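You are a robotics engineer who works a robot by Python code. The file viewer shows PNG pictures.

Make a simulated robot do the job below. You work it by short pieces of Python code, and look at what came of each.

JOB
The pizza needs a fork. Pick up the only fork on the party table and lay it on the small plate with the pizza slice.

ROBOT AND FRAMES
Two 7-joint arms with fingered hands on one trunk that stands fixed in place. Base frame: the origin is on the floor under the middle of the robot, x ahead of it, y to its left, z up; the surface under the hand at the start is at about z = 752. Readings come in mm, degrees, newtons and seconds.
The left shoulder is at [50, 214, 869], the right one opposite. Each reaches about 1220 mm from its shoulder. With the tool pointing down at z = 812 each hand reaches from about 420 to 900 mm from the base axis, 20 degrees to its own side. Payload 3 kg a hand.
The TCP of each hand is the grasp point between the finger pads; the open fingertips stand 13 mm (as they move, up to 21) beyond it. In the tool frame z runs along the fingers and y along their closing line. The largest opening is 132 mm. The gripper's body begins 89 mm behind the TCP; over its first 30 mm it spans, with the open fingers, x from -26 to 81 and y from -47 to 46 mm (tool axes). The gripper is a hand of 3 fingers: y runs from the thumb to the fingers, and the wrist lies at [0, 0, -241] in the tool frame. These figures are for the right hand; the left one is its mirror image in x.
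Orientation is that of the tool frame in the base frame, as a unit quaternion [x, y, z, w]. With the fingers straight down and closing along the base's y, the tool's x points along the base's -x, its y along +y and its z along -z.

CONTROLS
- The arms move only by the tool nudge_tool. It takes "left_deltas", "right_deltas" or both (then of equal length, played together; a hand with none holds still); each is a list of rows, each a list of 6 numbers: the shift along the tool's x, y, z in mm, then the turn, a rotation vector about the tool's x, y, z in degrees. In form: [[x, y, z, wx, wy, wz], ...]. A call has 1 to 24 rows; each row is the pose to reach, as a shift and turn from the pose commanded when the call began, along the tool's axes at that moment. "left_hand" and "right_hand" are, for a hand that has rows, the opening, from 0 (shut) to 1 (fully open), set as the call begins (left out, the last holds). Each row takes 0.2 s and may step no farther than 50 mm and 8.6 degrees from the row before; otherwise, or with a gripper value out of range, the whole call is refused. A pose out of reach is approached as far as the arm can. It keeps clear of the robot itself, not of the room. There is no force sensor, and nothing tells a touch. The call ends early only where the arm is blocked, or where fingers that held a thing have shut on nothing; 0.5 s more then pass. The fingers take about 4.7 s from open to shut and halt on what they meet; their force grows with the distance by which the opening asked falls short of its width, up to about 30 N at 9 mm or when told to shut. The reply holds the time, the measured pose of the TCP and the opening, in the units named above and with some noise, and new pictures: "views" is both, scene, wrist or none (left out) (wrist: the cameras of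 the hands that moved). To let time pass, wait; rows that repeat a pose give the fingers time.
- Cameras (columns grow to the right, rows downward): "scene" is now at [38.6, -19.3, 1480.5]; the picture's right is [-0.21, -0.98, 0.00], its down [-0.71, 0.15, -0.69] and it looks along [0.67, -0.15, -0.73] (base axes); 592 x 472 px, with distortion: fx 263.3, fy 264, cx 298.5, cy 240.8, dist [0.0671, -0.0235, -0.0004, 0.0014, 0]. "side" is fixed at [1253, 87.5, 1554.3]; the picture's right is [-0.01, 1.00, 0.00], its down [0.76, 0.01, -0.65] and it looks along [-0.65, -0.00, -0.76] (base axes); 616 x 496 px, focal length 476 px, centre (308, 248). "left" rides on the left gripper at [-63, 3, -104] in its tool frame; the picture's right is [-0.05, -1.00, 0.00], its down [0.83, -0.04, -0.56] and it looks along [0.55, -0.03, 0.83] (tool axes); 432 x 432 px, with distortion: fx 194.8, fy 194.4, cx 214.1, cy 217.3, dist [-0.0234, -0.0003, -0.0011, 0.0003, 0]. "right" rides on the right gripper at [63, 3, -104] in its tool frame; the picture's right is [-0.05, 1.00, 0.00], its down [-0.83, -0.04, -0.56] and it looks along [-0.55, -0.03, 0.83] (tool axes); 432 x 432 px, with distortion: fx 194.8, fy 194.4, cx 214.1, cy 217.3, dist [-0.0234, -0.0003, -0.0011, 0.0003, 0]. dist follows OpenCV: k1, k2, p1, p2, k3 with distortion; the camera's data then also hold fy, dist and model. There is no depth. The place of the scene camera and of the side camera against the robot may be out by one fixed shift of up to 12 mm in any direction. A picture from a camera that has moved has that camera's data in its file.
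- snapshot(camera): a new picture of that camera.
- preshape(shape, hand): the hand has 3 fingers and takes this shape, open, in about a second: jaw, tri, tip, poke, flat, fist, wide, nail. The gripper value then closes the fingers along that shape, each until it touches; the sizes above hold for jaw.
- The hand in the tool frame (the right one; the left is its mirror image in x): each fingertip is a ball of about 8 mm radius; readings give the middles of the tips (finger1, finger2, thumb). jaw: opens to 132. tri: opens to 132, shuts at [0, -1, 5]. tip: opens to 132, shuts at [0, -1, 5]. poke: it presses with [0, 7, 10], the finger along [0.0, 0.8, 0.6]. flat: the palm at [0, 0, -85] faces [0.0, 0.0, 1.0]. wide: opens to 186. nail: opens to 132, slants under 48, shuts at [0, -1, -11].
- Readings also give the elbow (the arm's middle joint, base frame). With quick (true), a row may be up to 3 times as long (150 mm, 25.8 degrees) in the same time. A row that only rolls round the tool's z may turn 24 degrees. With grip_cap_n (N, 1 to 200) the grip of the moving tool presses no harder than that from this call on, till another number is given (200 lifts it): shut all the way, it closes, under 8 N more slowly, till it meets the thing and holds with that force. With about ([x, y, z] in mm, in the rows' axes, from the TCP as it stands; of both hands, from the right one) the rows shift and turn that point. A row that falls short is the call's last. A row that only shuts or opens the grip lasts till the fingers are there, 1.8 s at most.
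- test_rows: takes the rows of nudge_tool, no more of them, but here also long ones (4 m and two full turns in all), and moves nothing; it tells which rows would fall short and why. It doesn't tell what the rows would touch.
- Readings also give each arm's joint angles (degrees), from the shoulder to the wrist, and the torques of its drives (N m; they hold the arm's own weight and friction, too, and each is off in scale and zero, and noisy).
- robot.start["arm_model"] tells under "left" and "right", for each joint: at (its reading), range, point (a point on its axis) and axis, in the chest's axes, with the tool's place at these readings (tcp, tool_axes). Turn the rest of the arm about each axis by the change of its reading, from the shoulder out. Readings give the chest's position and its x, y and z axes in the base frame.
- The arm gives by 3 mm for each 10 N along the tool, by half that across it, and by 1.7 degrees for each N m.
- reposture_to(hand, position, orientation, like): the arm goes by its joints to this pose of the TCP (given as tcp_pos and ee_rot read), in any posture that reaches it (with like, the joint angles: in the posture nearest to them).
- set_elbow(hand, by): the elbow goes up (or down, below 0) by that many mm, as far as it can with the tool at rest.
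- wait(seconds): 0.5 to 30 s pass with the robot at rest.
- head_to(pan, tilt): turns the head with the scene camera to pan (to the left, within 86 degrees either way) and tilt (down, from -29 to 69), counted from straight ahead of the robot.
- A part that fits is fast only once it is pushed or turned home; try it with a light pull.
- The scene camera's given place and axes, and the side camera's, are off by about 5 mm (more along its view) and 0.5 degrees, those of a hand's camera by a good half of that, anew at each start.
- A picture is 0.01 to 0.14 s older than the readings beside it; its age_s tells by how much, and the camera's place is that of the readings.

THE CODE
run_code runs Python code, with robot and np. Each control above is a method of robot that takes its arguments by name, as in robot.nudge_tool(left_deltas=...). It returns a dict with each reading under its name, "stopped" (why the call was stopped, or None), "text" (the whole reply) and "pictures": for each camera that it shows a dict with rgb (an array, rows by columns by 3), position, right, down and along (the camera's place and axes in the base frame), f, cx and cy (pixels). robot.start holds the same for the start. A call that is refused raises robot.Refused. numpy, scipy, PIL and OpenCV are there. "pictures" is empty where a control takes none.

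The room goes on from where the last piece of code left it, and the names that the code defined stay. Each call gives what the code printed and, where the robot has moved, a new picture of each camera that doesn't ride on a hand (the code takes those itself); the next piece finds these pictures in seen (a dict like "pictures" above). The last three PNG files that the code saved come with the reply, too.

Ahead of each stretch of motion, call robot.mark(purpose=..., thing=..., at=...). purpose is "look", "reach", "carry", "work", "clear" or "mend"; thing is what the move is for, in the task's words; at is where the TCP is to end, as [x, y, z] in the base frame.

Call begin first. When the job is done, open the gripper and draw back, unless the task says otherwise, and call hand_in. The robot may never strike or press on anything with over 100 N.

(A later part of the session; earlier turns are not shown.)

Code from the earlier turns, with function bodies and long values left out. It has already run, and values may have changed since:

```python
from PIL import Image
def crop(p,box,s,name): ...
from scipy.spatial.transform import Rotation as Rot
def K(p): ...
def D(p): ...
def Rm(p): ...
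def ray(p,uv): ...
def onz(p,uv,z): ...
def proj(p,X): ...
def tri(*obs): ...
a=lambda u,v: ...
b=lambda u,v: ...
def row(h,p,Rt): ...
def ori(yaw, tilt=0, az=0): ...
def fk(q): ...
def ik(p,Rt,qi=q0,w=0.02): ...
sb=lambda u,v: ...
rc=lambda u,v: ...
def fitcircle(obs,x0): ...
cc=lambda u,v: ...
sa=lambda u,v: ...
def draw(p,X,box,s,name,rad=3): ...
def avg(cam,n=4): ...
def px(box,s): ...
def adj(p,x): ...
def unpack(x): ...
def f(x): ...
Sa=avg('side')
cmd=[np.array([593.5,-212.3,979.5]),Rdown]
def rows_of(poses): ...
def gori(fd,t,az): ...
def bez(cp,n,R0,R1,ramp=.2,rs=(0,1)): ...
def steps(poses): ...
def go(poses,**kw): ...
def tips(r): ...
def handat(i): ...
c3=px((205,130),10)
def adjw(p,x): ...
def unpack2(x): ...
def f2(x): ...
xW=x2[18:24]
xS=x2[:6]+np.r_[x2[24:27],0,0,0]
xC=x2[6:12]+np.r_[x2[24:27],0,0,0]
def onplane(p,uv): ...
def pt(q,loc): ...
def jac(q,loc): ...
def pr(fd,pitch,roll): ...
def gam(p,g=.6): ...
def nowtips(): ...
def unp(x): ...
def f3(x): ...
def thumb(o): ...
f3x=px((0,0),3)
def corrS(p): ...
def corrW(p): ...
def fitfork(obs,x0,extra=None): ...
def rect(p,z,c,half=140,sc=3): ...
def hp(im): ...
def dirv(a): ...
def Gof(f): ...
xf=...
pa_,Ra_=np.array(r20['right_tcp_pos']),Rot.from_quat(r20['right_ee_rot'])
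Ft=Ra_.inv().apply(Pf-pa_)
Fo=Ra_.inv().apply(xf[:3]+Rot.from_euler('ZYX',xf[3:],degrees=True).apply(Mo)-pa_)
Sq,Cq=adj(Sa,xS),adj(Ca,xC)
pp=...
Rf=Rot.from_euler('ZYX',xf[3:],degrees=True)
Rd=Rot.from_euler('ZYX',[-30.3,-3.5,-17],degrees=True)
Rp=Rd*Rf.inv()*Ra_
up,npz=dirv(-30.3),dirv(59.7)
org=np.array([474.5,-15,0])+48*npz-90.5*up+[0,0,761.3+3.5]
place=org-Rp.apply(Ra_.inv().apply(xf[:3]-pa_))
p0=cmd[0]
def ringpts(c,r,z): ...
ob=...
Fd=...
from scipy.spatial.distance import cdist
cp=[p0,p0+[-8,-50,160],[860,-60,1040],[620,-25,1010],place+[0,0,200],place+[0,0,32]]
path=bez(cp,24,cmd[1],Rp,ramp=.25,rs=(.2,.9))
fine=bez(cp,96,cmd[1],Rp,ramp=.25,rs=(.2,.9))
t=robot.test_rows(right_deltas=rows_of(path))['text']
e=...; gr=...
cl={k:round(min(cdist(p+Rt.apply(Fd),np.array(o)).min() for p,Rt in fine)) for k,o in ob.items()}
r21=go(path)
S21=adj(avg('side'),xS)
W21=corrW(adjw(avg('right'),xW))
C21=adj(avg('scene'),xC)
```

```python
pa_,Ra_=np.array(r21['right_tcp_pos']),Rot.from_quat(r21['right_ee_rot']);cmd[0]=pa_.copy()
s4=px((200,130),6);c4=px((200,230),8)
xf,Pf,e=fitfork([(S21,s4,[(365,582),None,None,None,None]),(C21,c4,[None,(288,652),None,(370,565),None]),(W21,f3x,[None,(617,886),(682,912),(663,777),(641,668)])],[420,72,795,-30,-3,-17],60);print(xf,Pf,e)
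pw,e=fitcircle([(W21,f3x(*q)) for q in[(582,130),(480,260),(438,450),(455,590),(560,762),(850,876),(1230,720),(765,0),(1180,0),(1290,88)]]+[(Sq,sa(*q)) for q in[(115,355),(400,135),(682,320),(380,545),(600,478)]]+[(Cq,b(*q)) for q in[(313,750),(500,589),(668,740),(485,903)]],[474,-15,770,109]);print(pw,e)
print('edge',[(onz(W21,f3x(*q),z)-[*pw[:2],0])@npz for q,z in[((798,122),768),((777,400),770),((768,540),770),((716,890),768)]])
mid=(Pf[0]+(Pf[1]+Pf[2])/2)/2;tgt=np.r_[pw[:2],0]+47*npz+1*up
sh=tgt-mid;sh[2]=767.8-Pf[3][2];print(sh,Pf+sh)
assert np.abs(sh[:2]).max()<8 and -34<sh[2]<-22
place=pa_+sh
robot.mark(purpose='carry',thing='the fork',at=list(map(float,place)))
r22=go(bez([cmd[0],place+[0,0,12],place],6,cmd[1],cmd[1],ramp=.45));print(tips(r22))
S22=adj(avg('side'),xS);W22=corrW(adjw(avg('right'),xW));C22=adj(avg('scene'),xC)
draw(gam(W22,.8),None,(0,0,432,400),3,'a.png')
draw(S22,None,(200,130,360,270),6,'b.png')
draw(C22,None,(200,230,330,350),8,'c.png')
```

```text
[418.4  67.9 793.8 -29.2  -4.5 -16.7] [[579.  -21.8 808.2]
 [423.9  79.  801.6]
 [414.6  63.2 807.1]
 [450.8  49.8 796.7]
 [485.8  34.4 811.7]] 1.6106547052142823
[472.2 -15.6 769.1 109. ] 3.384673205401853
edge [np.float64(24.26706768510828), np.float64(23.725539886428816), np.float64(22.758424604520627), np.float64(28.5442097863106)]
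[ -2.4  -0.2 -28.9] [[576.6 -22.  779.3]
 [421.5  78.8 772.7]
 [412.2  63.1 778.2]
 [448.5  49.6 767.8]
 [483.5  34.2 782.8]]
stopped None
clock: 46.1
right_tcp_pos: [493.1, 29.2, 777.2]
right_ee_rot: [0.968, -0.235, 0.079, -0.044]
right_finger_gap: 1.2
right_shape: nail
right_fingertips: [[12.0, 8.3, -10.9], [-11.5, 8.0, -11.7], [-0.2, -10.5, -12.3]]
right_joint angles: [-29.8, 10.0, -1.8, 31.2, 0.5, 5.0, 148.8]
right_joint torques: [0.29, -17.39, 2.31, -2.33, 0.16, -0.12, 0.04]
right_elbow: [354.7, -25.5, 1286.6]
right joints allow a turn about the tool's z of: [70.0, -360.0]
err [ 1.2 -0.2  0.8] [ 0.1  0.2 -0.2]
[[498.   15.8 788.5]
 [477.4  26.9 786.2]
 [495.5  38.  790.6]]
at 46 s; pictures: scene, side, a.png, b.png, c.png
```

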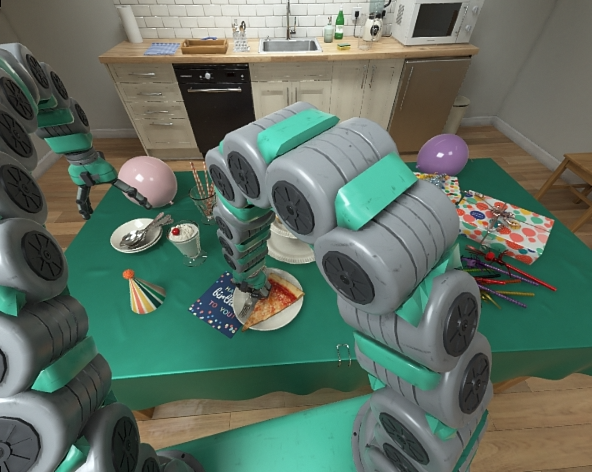

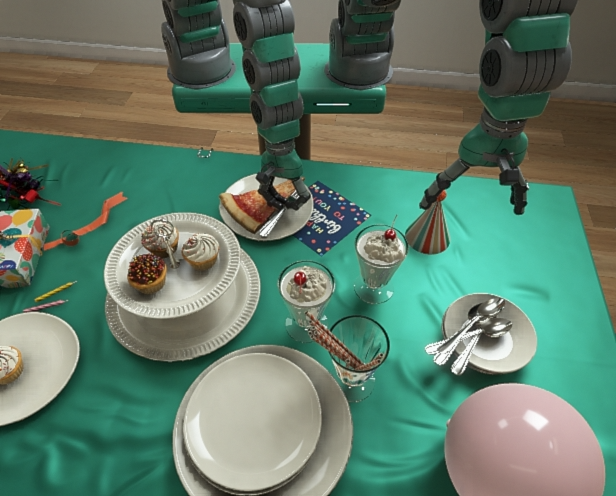

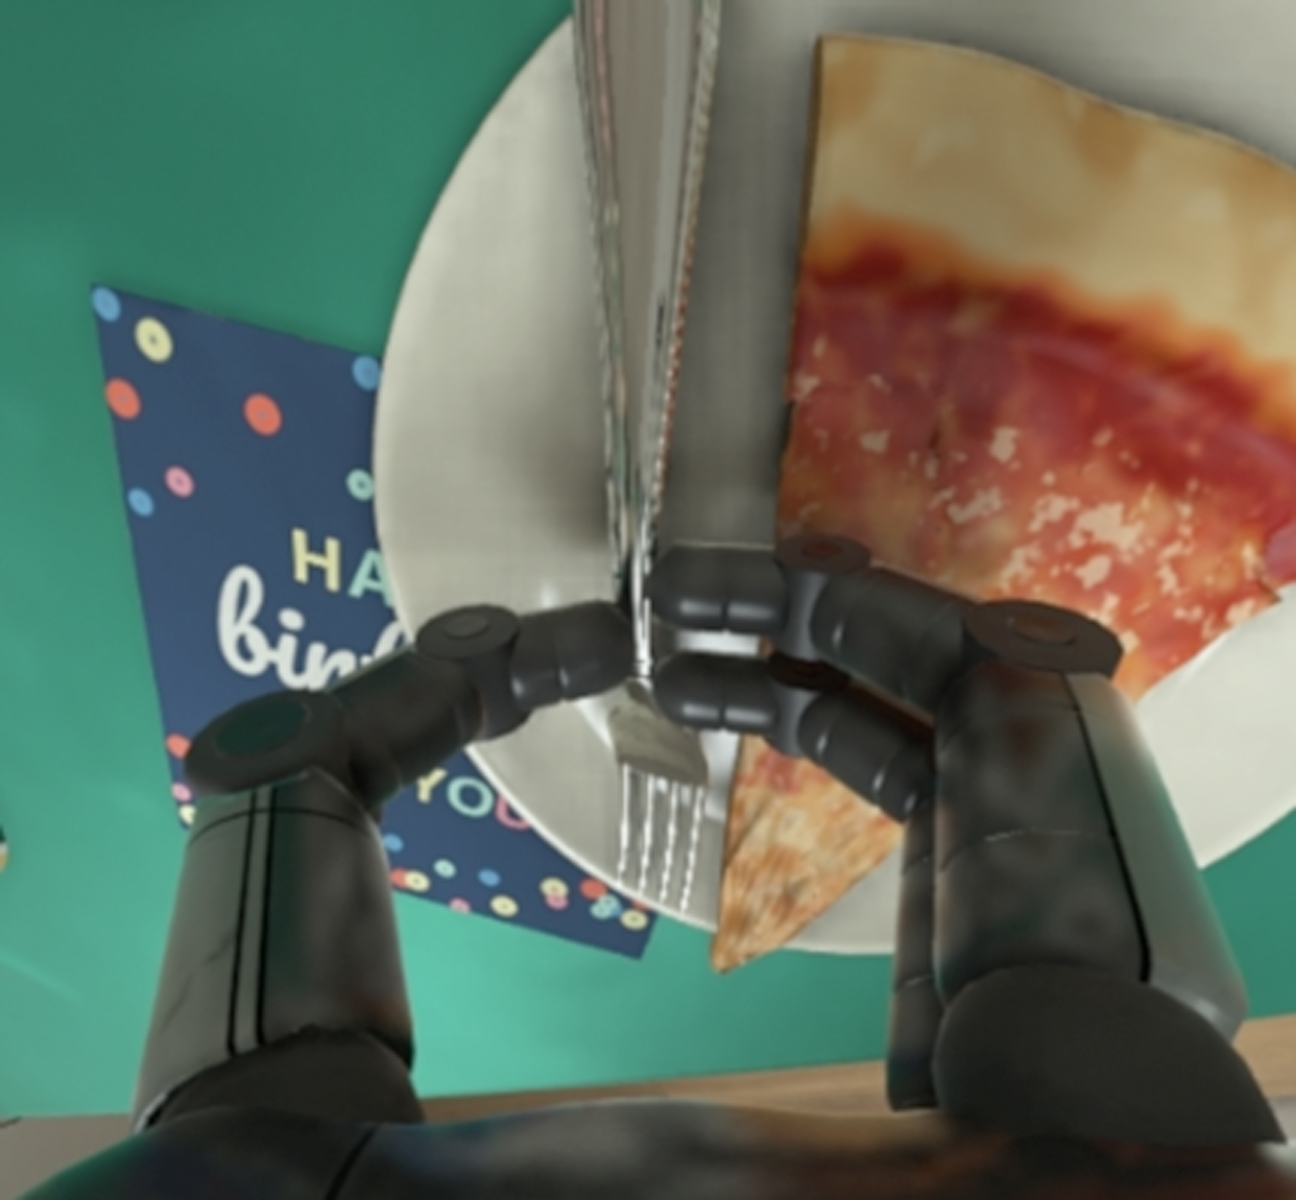

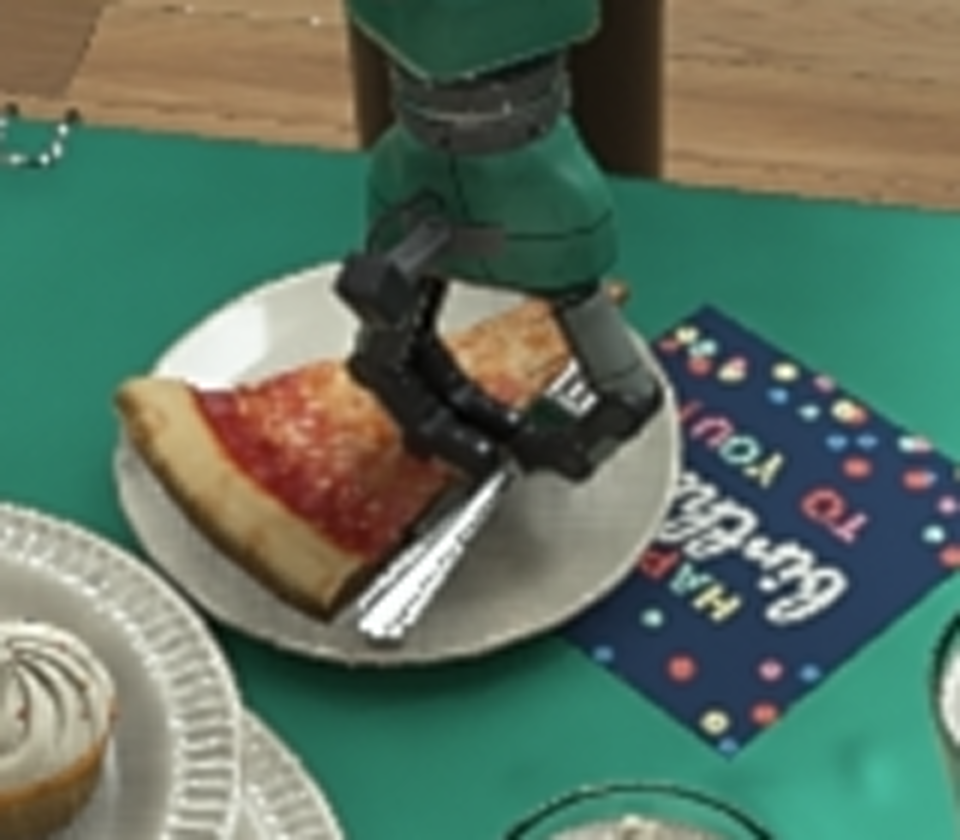

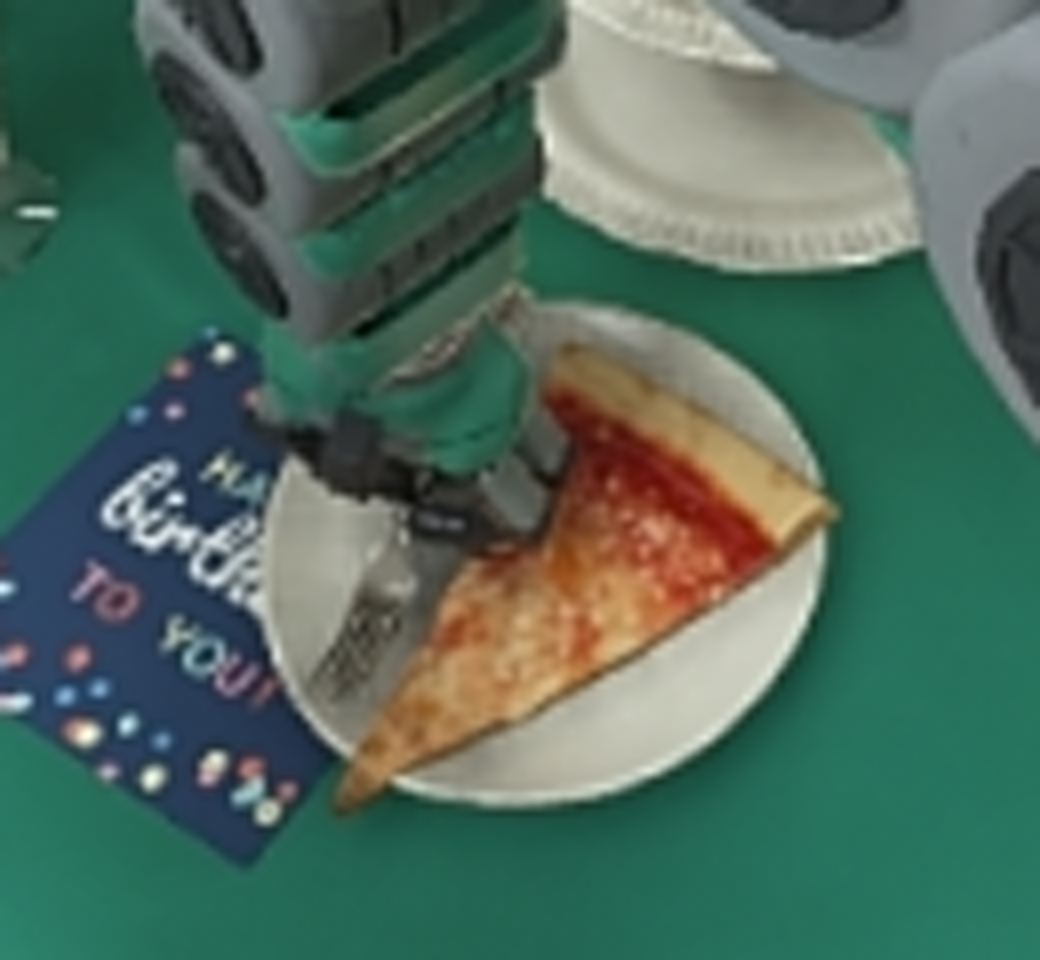

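```python
r=go([(cmd[0]+[0,0,-2.2],cmd[1])])
robot.mark(purpose='clear',thing='the fork',at=[500.,-40.,960.])
r23=go([tuple(cmd)],right_hand=25/132)
S23=adj(avg('side'),xS);W23=corrW(adjw(avg('right'),xW))
draw(gam(W23,.8),None,(0,0,432,400),3,'a.png')
draw(S23,None,(200,130,360,270),6,'b.png')
```

```text
stopped None
clock: 46.6
right_tcp_pos: [493.3, 29.0, 775.0]
right_ee_rot: [0.968, -0.235, 0.079, -0.044]
right_finger_gap: 1.2
right_shape: nail
right_fingertips: [[12.0, 8.3, -10.9], [-11.5, 8.0, -11.7], [-0.2, -10.5, -12.3]]
right_joint angles: [-29.7, 10.1, -1.8, 31.3, 0.5, 4.8, 148.7]
right_joint torques: [1.36, -16.96, 2.47, -2.56, 0.17, 0.06, 0.0]
right_elbow: [355.5, -23.8, 1286.0]
right joints allow a turn about the tool's z of: [70.0, -360.0]
err [ 1.4 -0.4  0.8] [ 0.1  0.2 -0.2]
stopped None
clock: 48.0
right_tcp_pos: [493.5, 29.1, 775.3]
right_ee_rot: [0.968, -0.235, 0.079, -0.044]
right_finger_gap: 23.0
right_shape: nail
right_fingertips: [[11.9, 19.6, -10.2], [-11.9, 20.1, -11.0], [-0.9, -21.6, -12.3]]
right_joint angles: [-29.8, 10.1, -1.8, 31.3, 0.5, 4.8, 148.7]
right_joint torques: [0.5, -16.07, 2.35, -2.22, 0.13, 0.06, 0.01]
right_elbow: [355.5, -23.8, 1286.0]
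right joints allow a turn about the tool's z of: [70.0, -360.0]
err [ 1.6 -0.3  1.1] [ 0.1  0.2 -0.2]
at 48 s; pictures: scene, side, a.png, b.png
```

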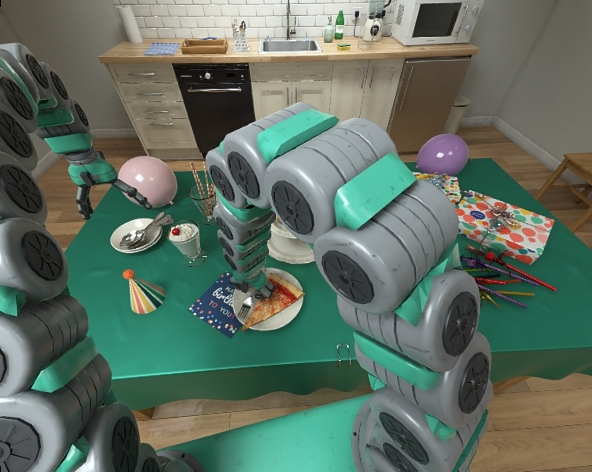

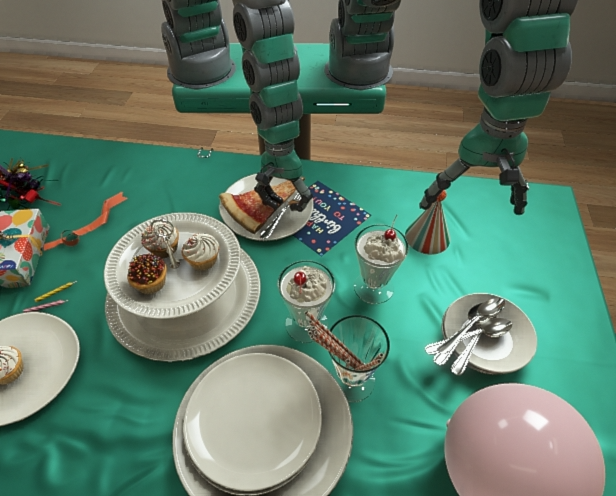

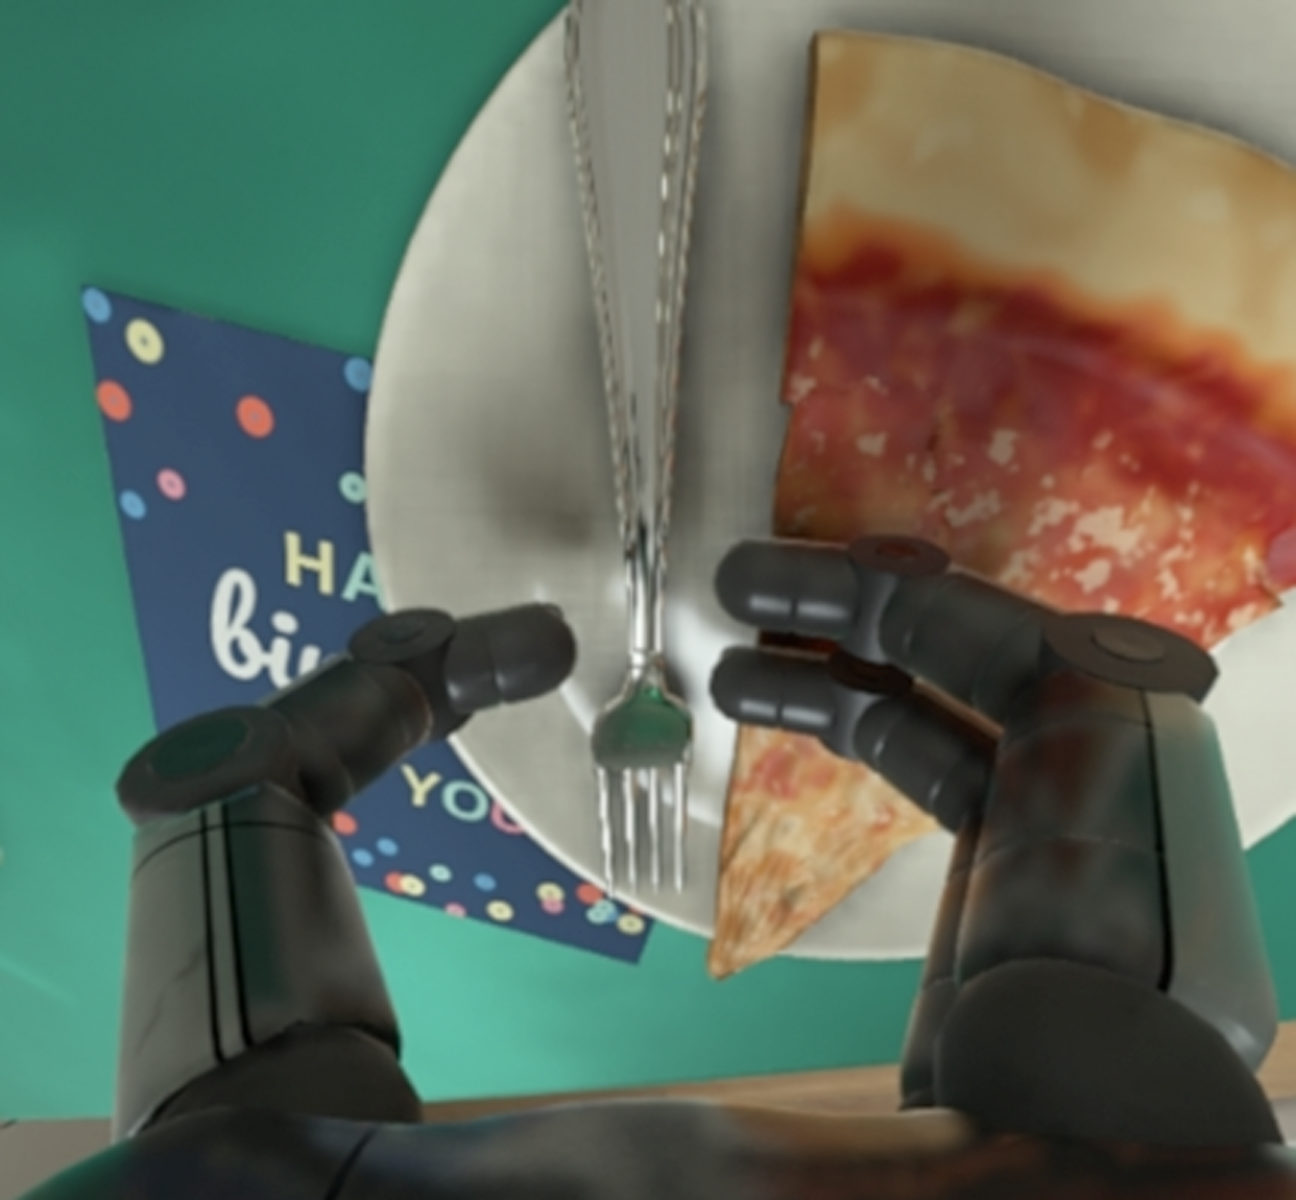

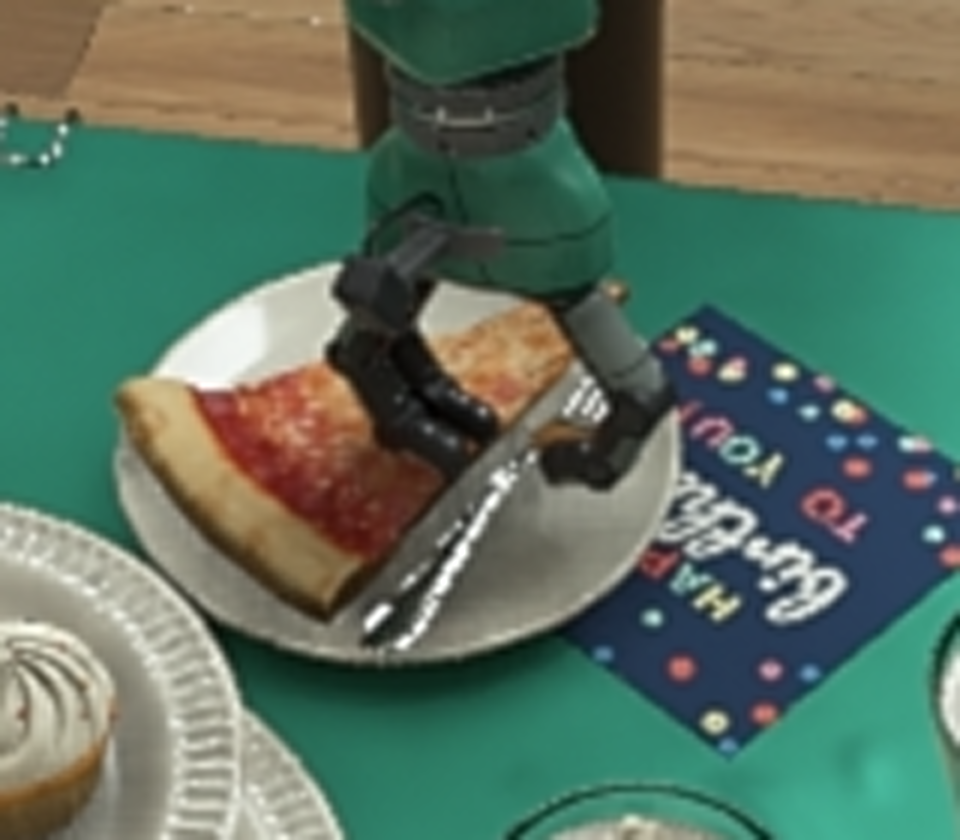

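```python
end=np.array([490,-110,980.])
path=bez([cmd[0],cmd[0]+[0,0,150],end],14,cmd[1],pr(-28,0,0),ramp=.2,rs=(.2,1))
t=robot.test_rows(right_deltas=rows_of(path))['text'];print(t,steps(path));assert t.startswith('every')
robot.mark(purpose='clear',thing='the fork',at=list(map(float,end)))
r24=go(path,right_hand=1)
S24=adj(avg('side'),xS);C24=adj(avg('scene'),xC)
Image.fromarray(np.hstack([rect(S24,772,pp[:2],140),rect(C24,772,pp[:2],140)])).save('a.png')
d=np.clip(np.abs(S24['rgb'].astype(int)-Sa['rgb'].astype(int))*4,0,255).astype(np.uint8)
Image.fromarray(d).resize((1232,992)).save('b.png')
Image.fromarray(np.hstack([rect(Sq,798,(960,9),160),rect(S24,798,(960,9),160)])).save('c.png')
```

```text
every row is in reach
right fingertips at the last pose, as now bent (base frame): [[492.0, -133.0, 991.0], [471.0, -122.0, 991.0], [501.0, -90.0, 993.0]] (np.float64(23.214097180663547), np.float64(1.10610960473113))
stopped None
clock: 51.2
right_tcp_pos: [491.4, -109.6, 981.8]
right_ee_rot: [0.971, -0.239, 0.0, -0.001]
right_finger_gap: 132.1
right_shape: nail
right_fingertips: [[12.3, 73.7, 5.2], [-11.8, 73.9, 5.1], [-0.2, -75.0, 5.3]]
right_joint angles: [-16.9, 3.8, 4.6, 26.7, -10.2, 20.7, 137.5]
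right_joint torques: [-0.06, -13.9, 1.39, -3.56, 0.23, 0.08, 0.07]
right_elbow: [298.0, -177.0, 1413.1]
right joints allow a turn about the tool's z of: [70.0, -340.0]
err [1.4 0.4 1.8] [ 0.1 -0.  -0.3]
at 51 s; pictures: scene, side, a.png, b.png, c.png
```

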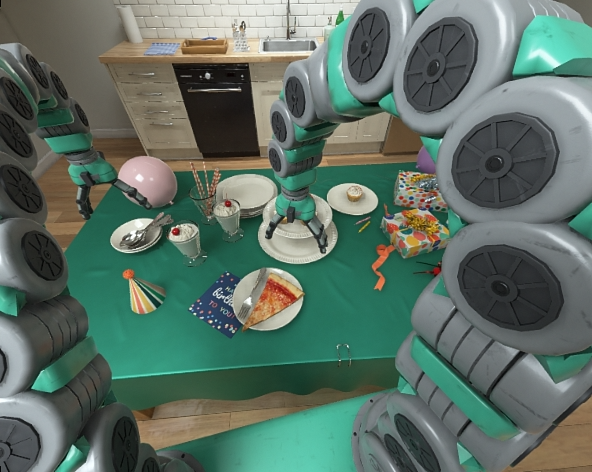

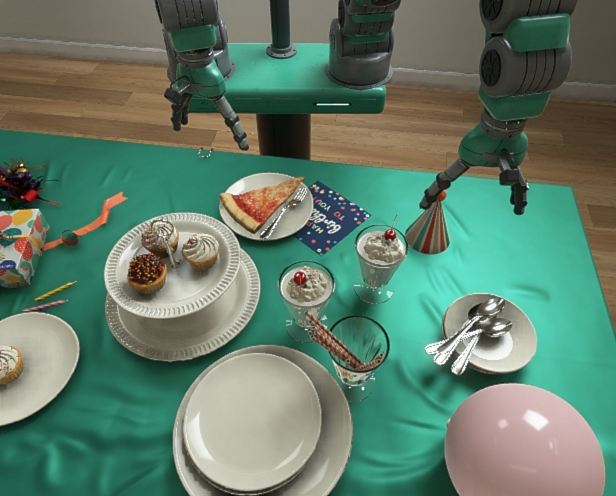

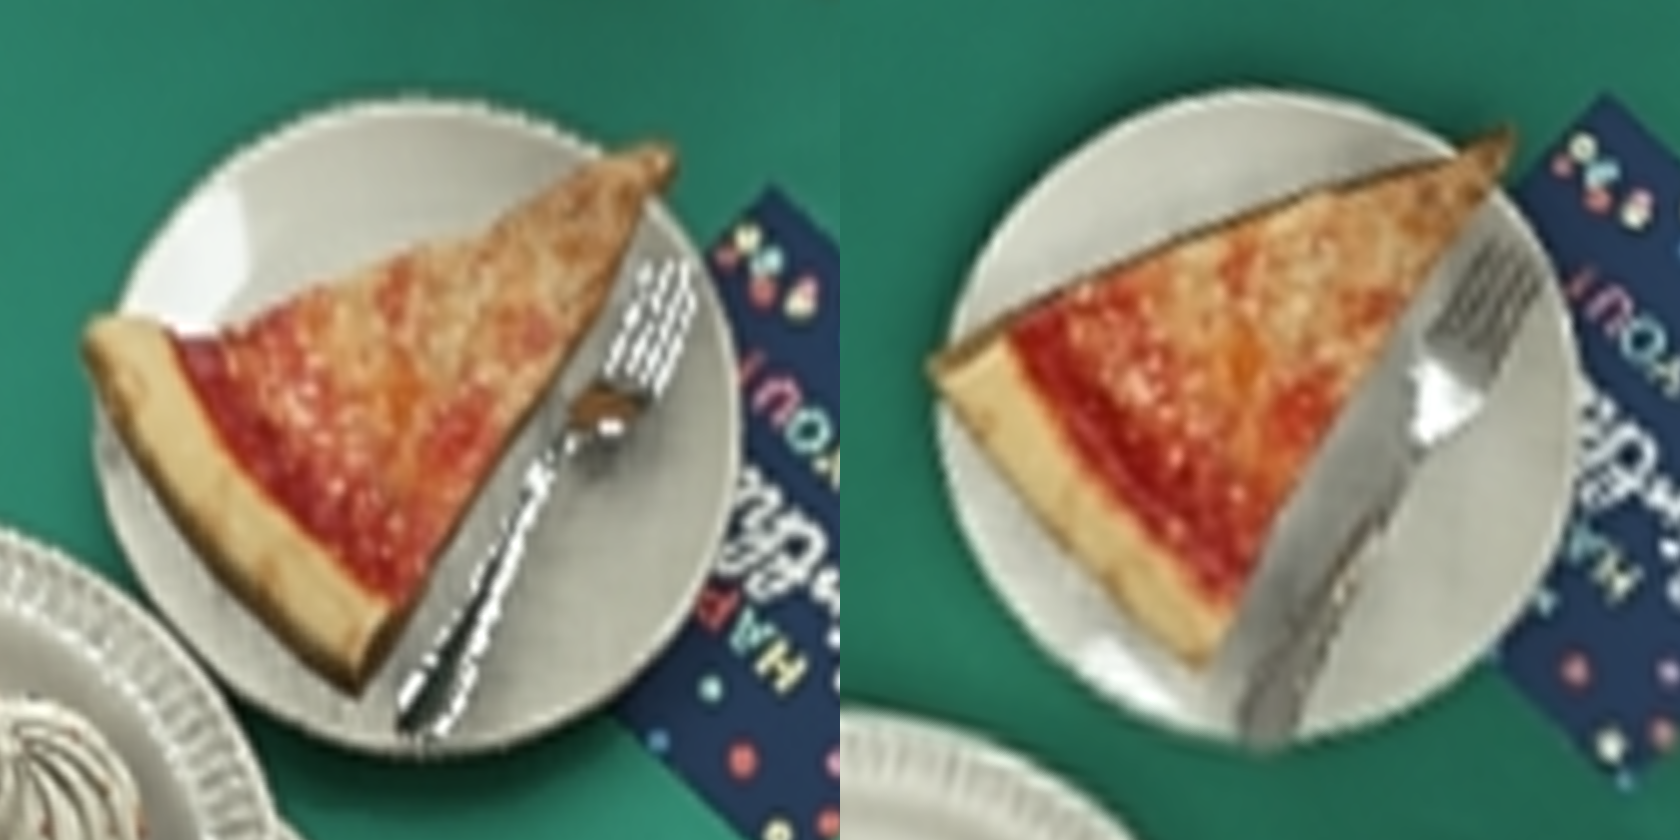

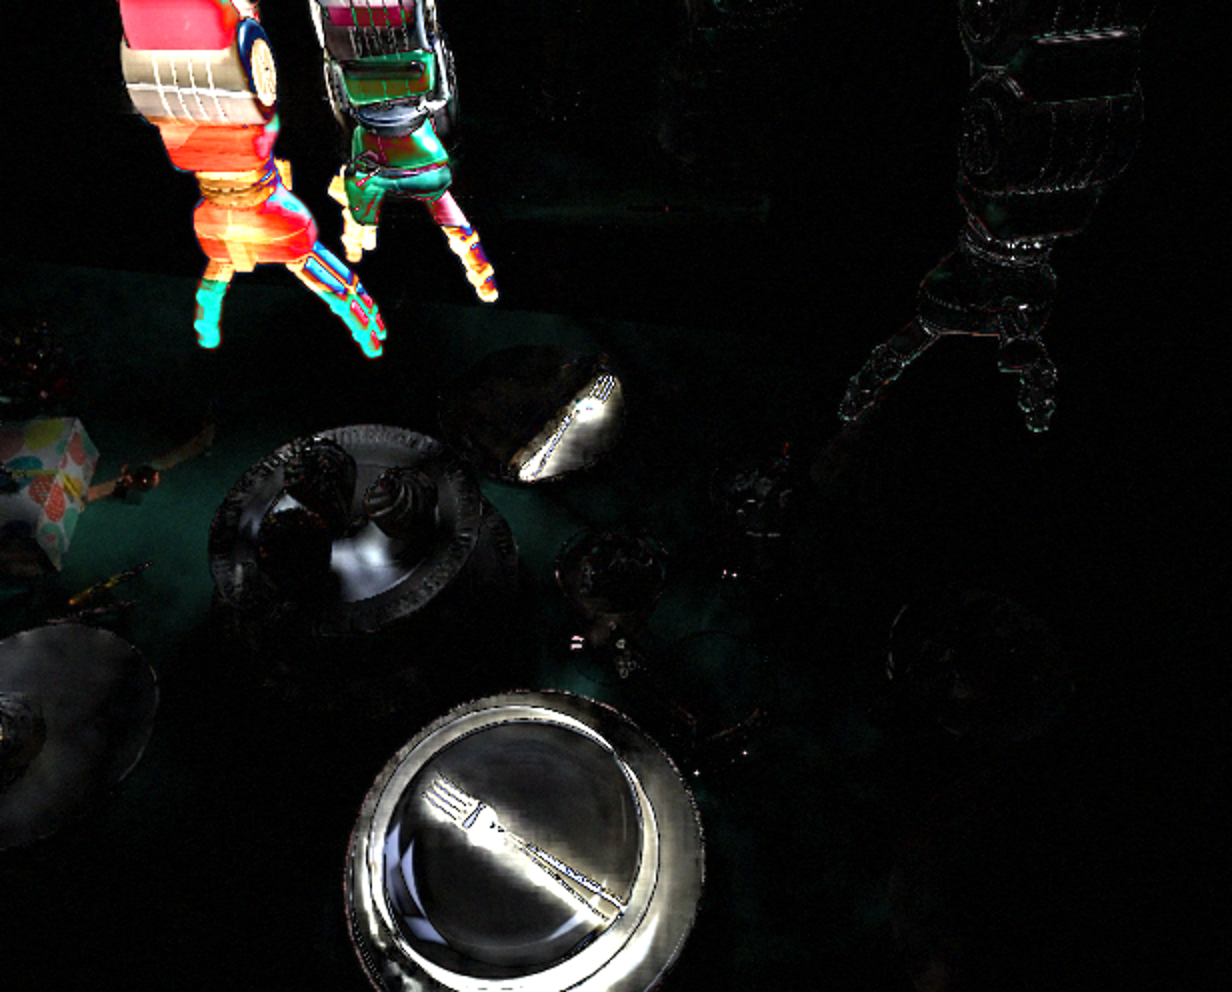

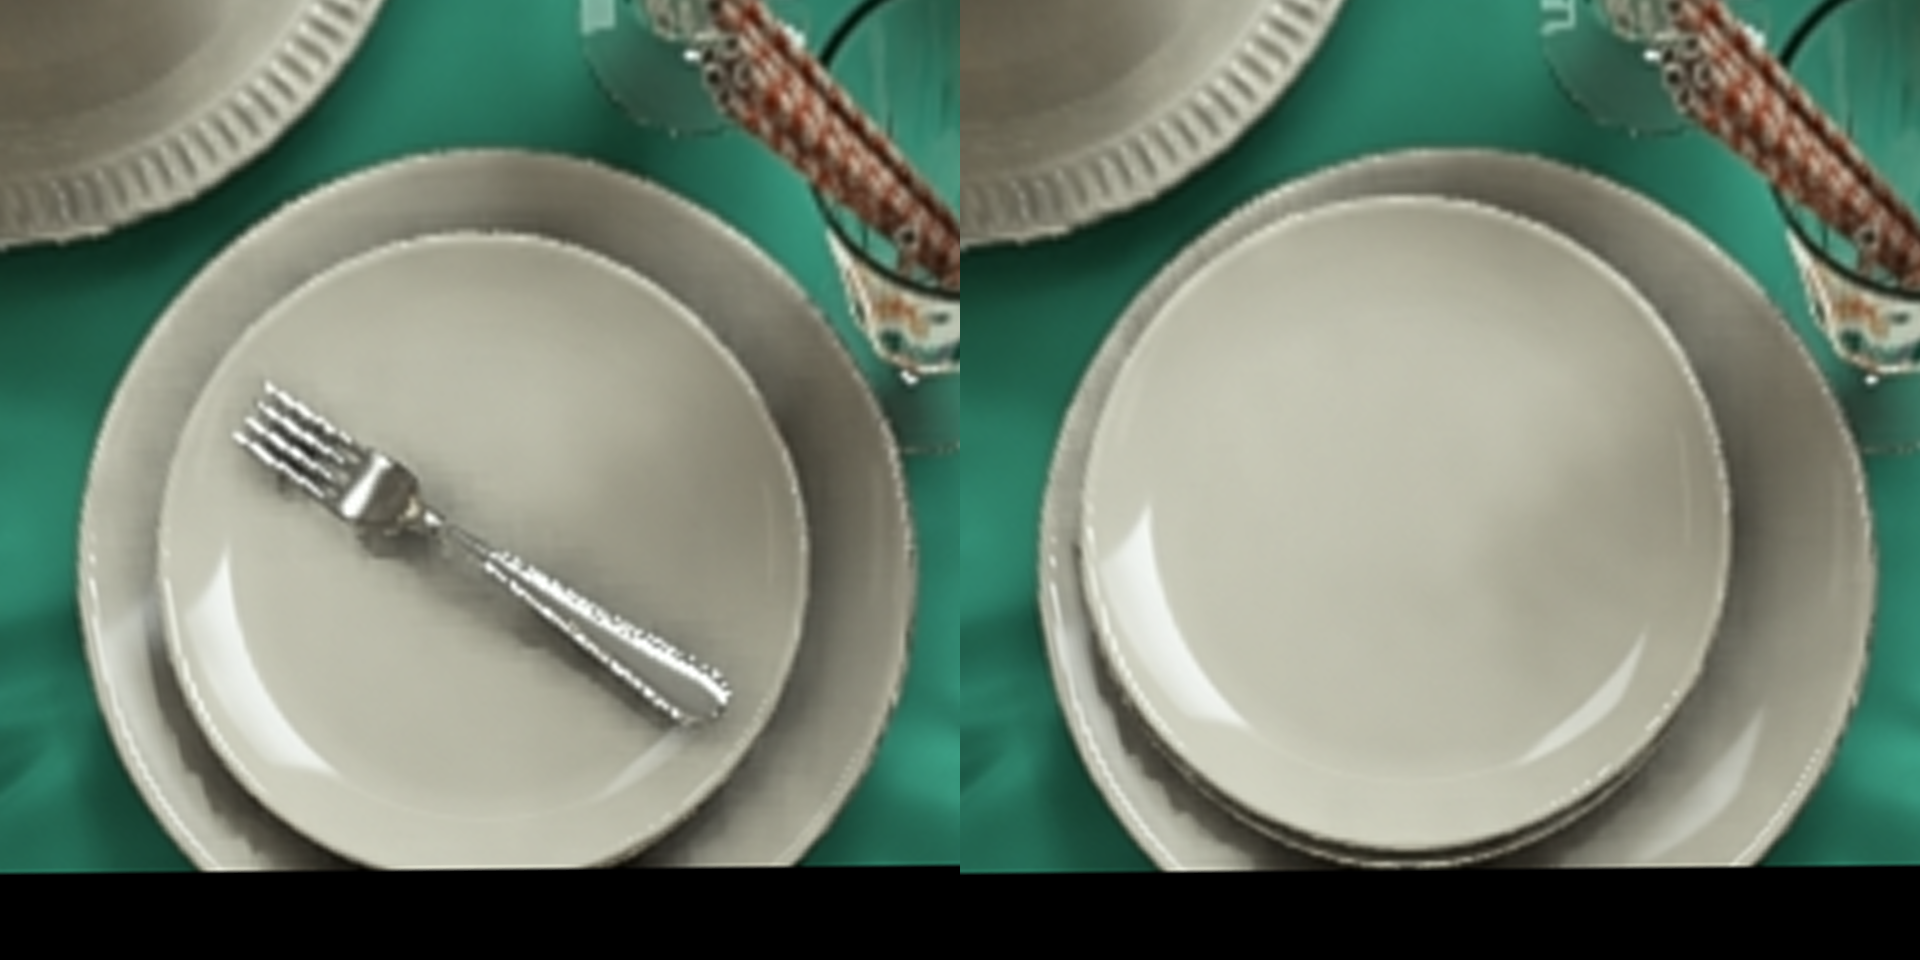

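Request:
hand_in()

```text
Handed in.
```

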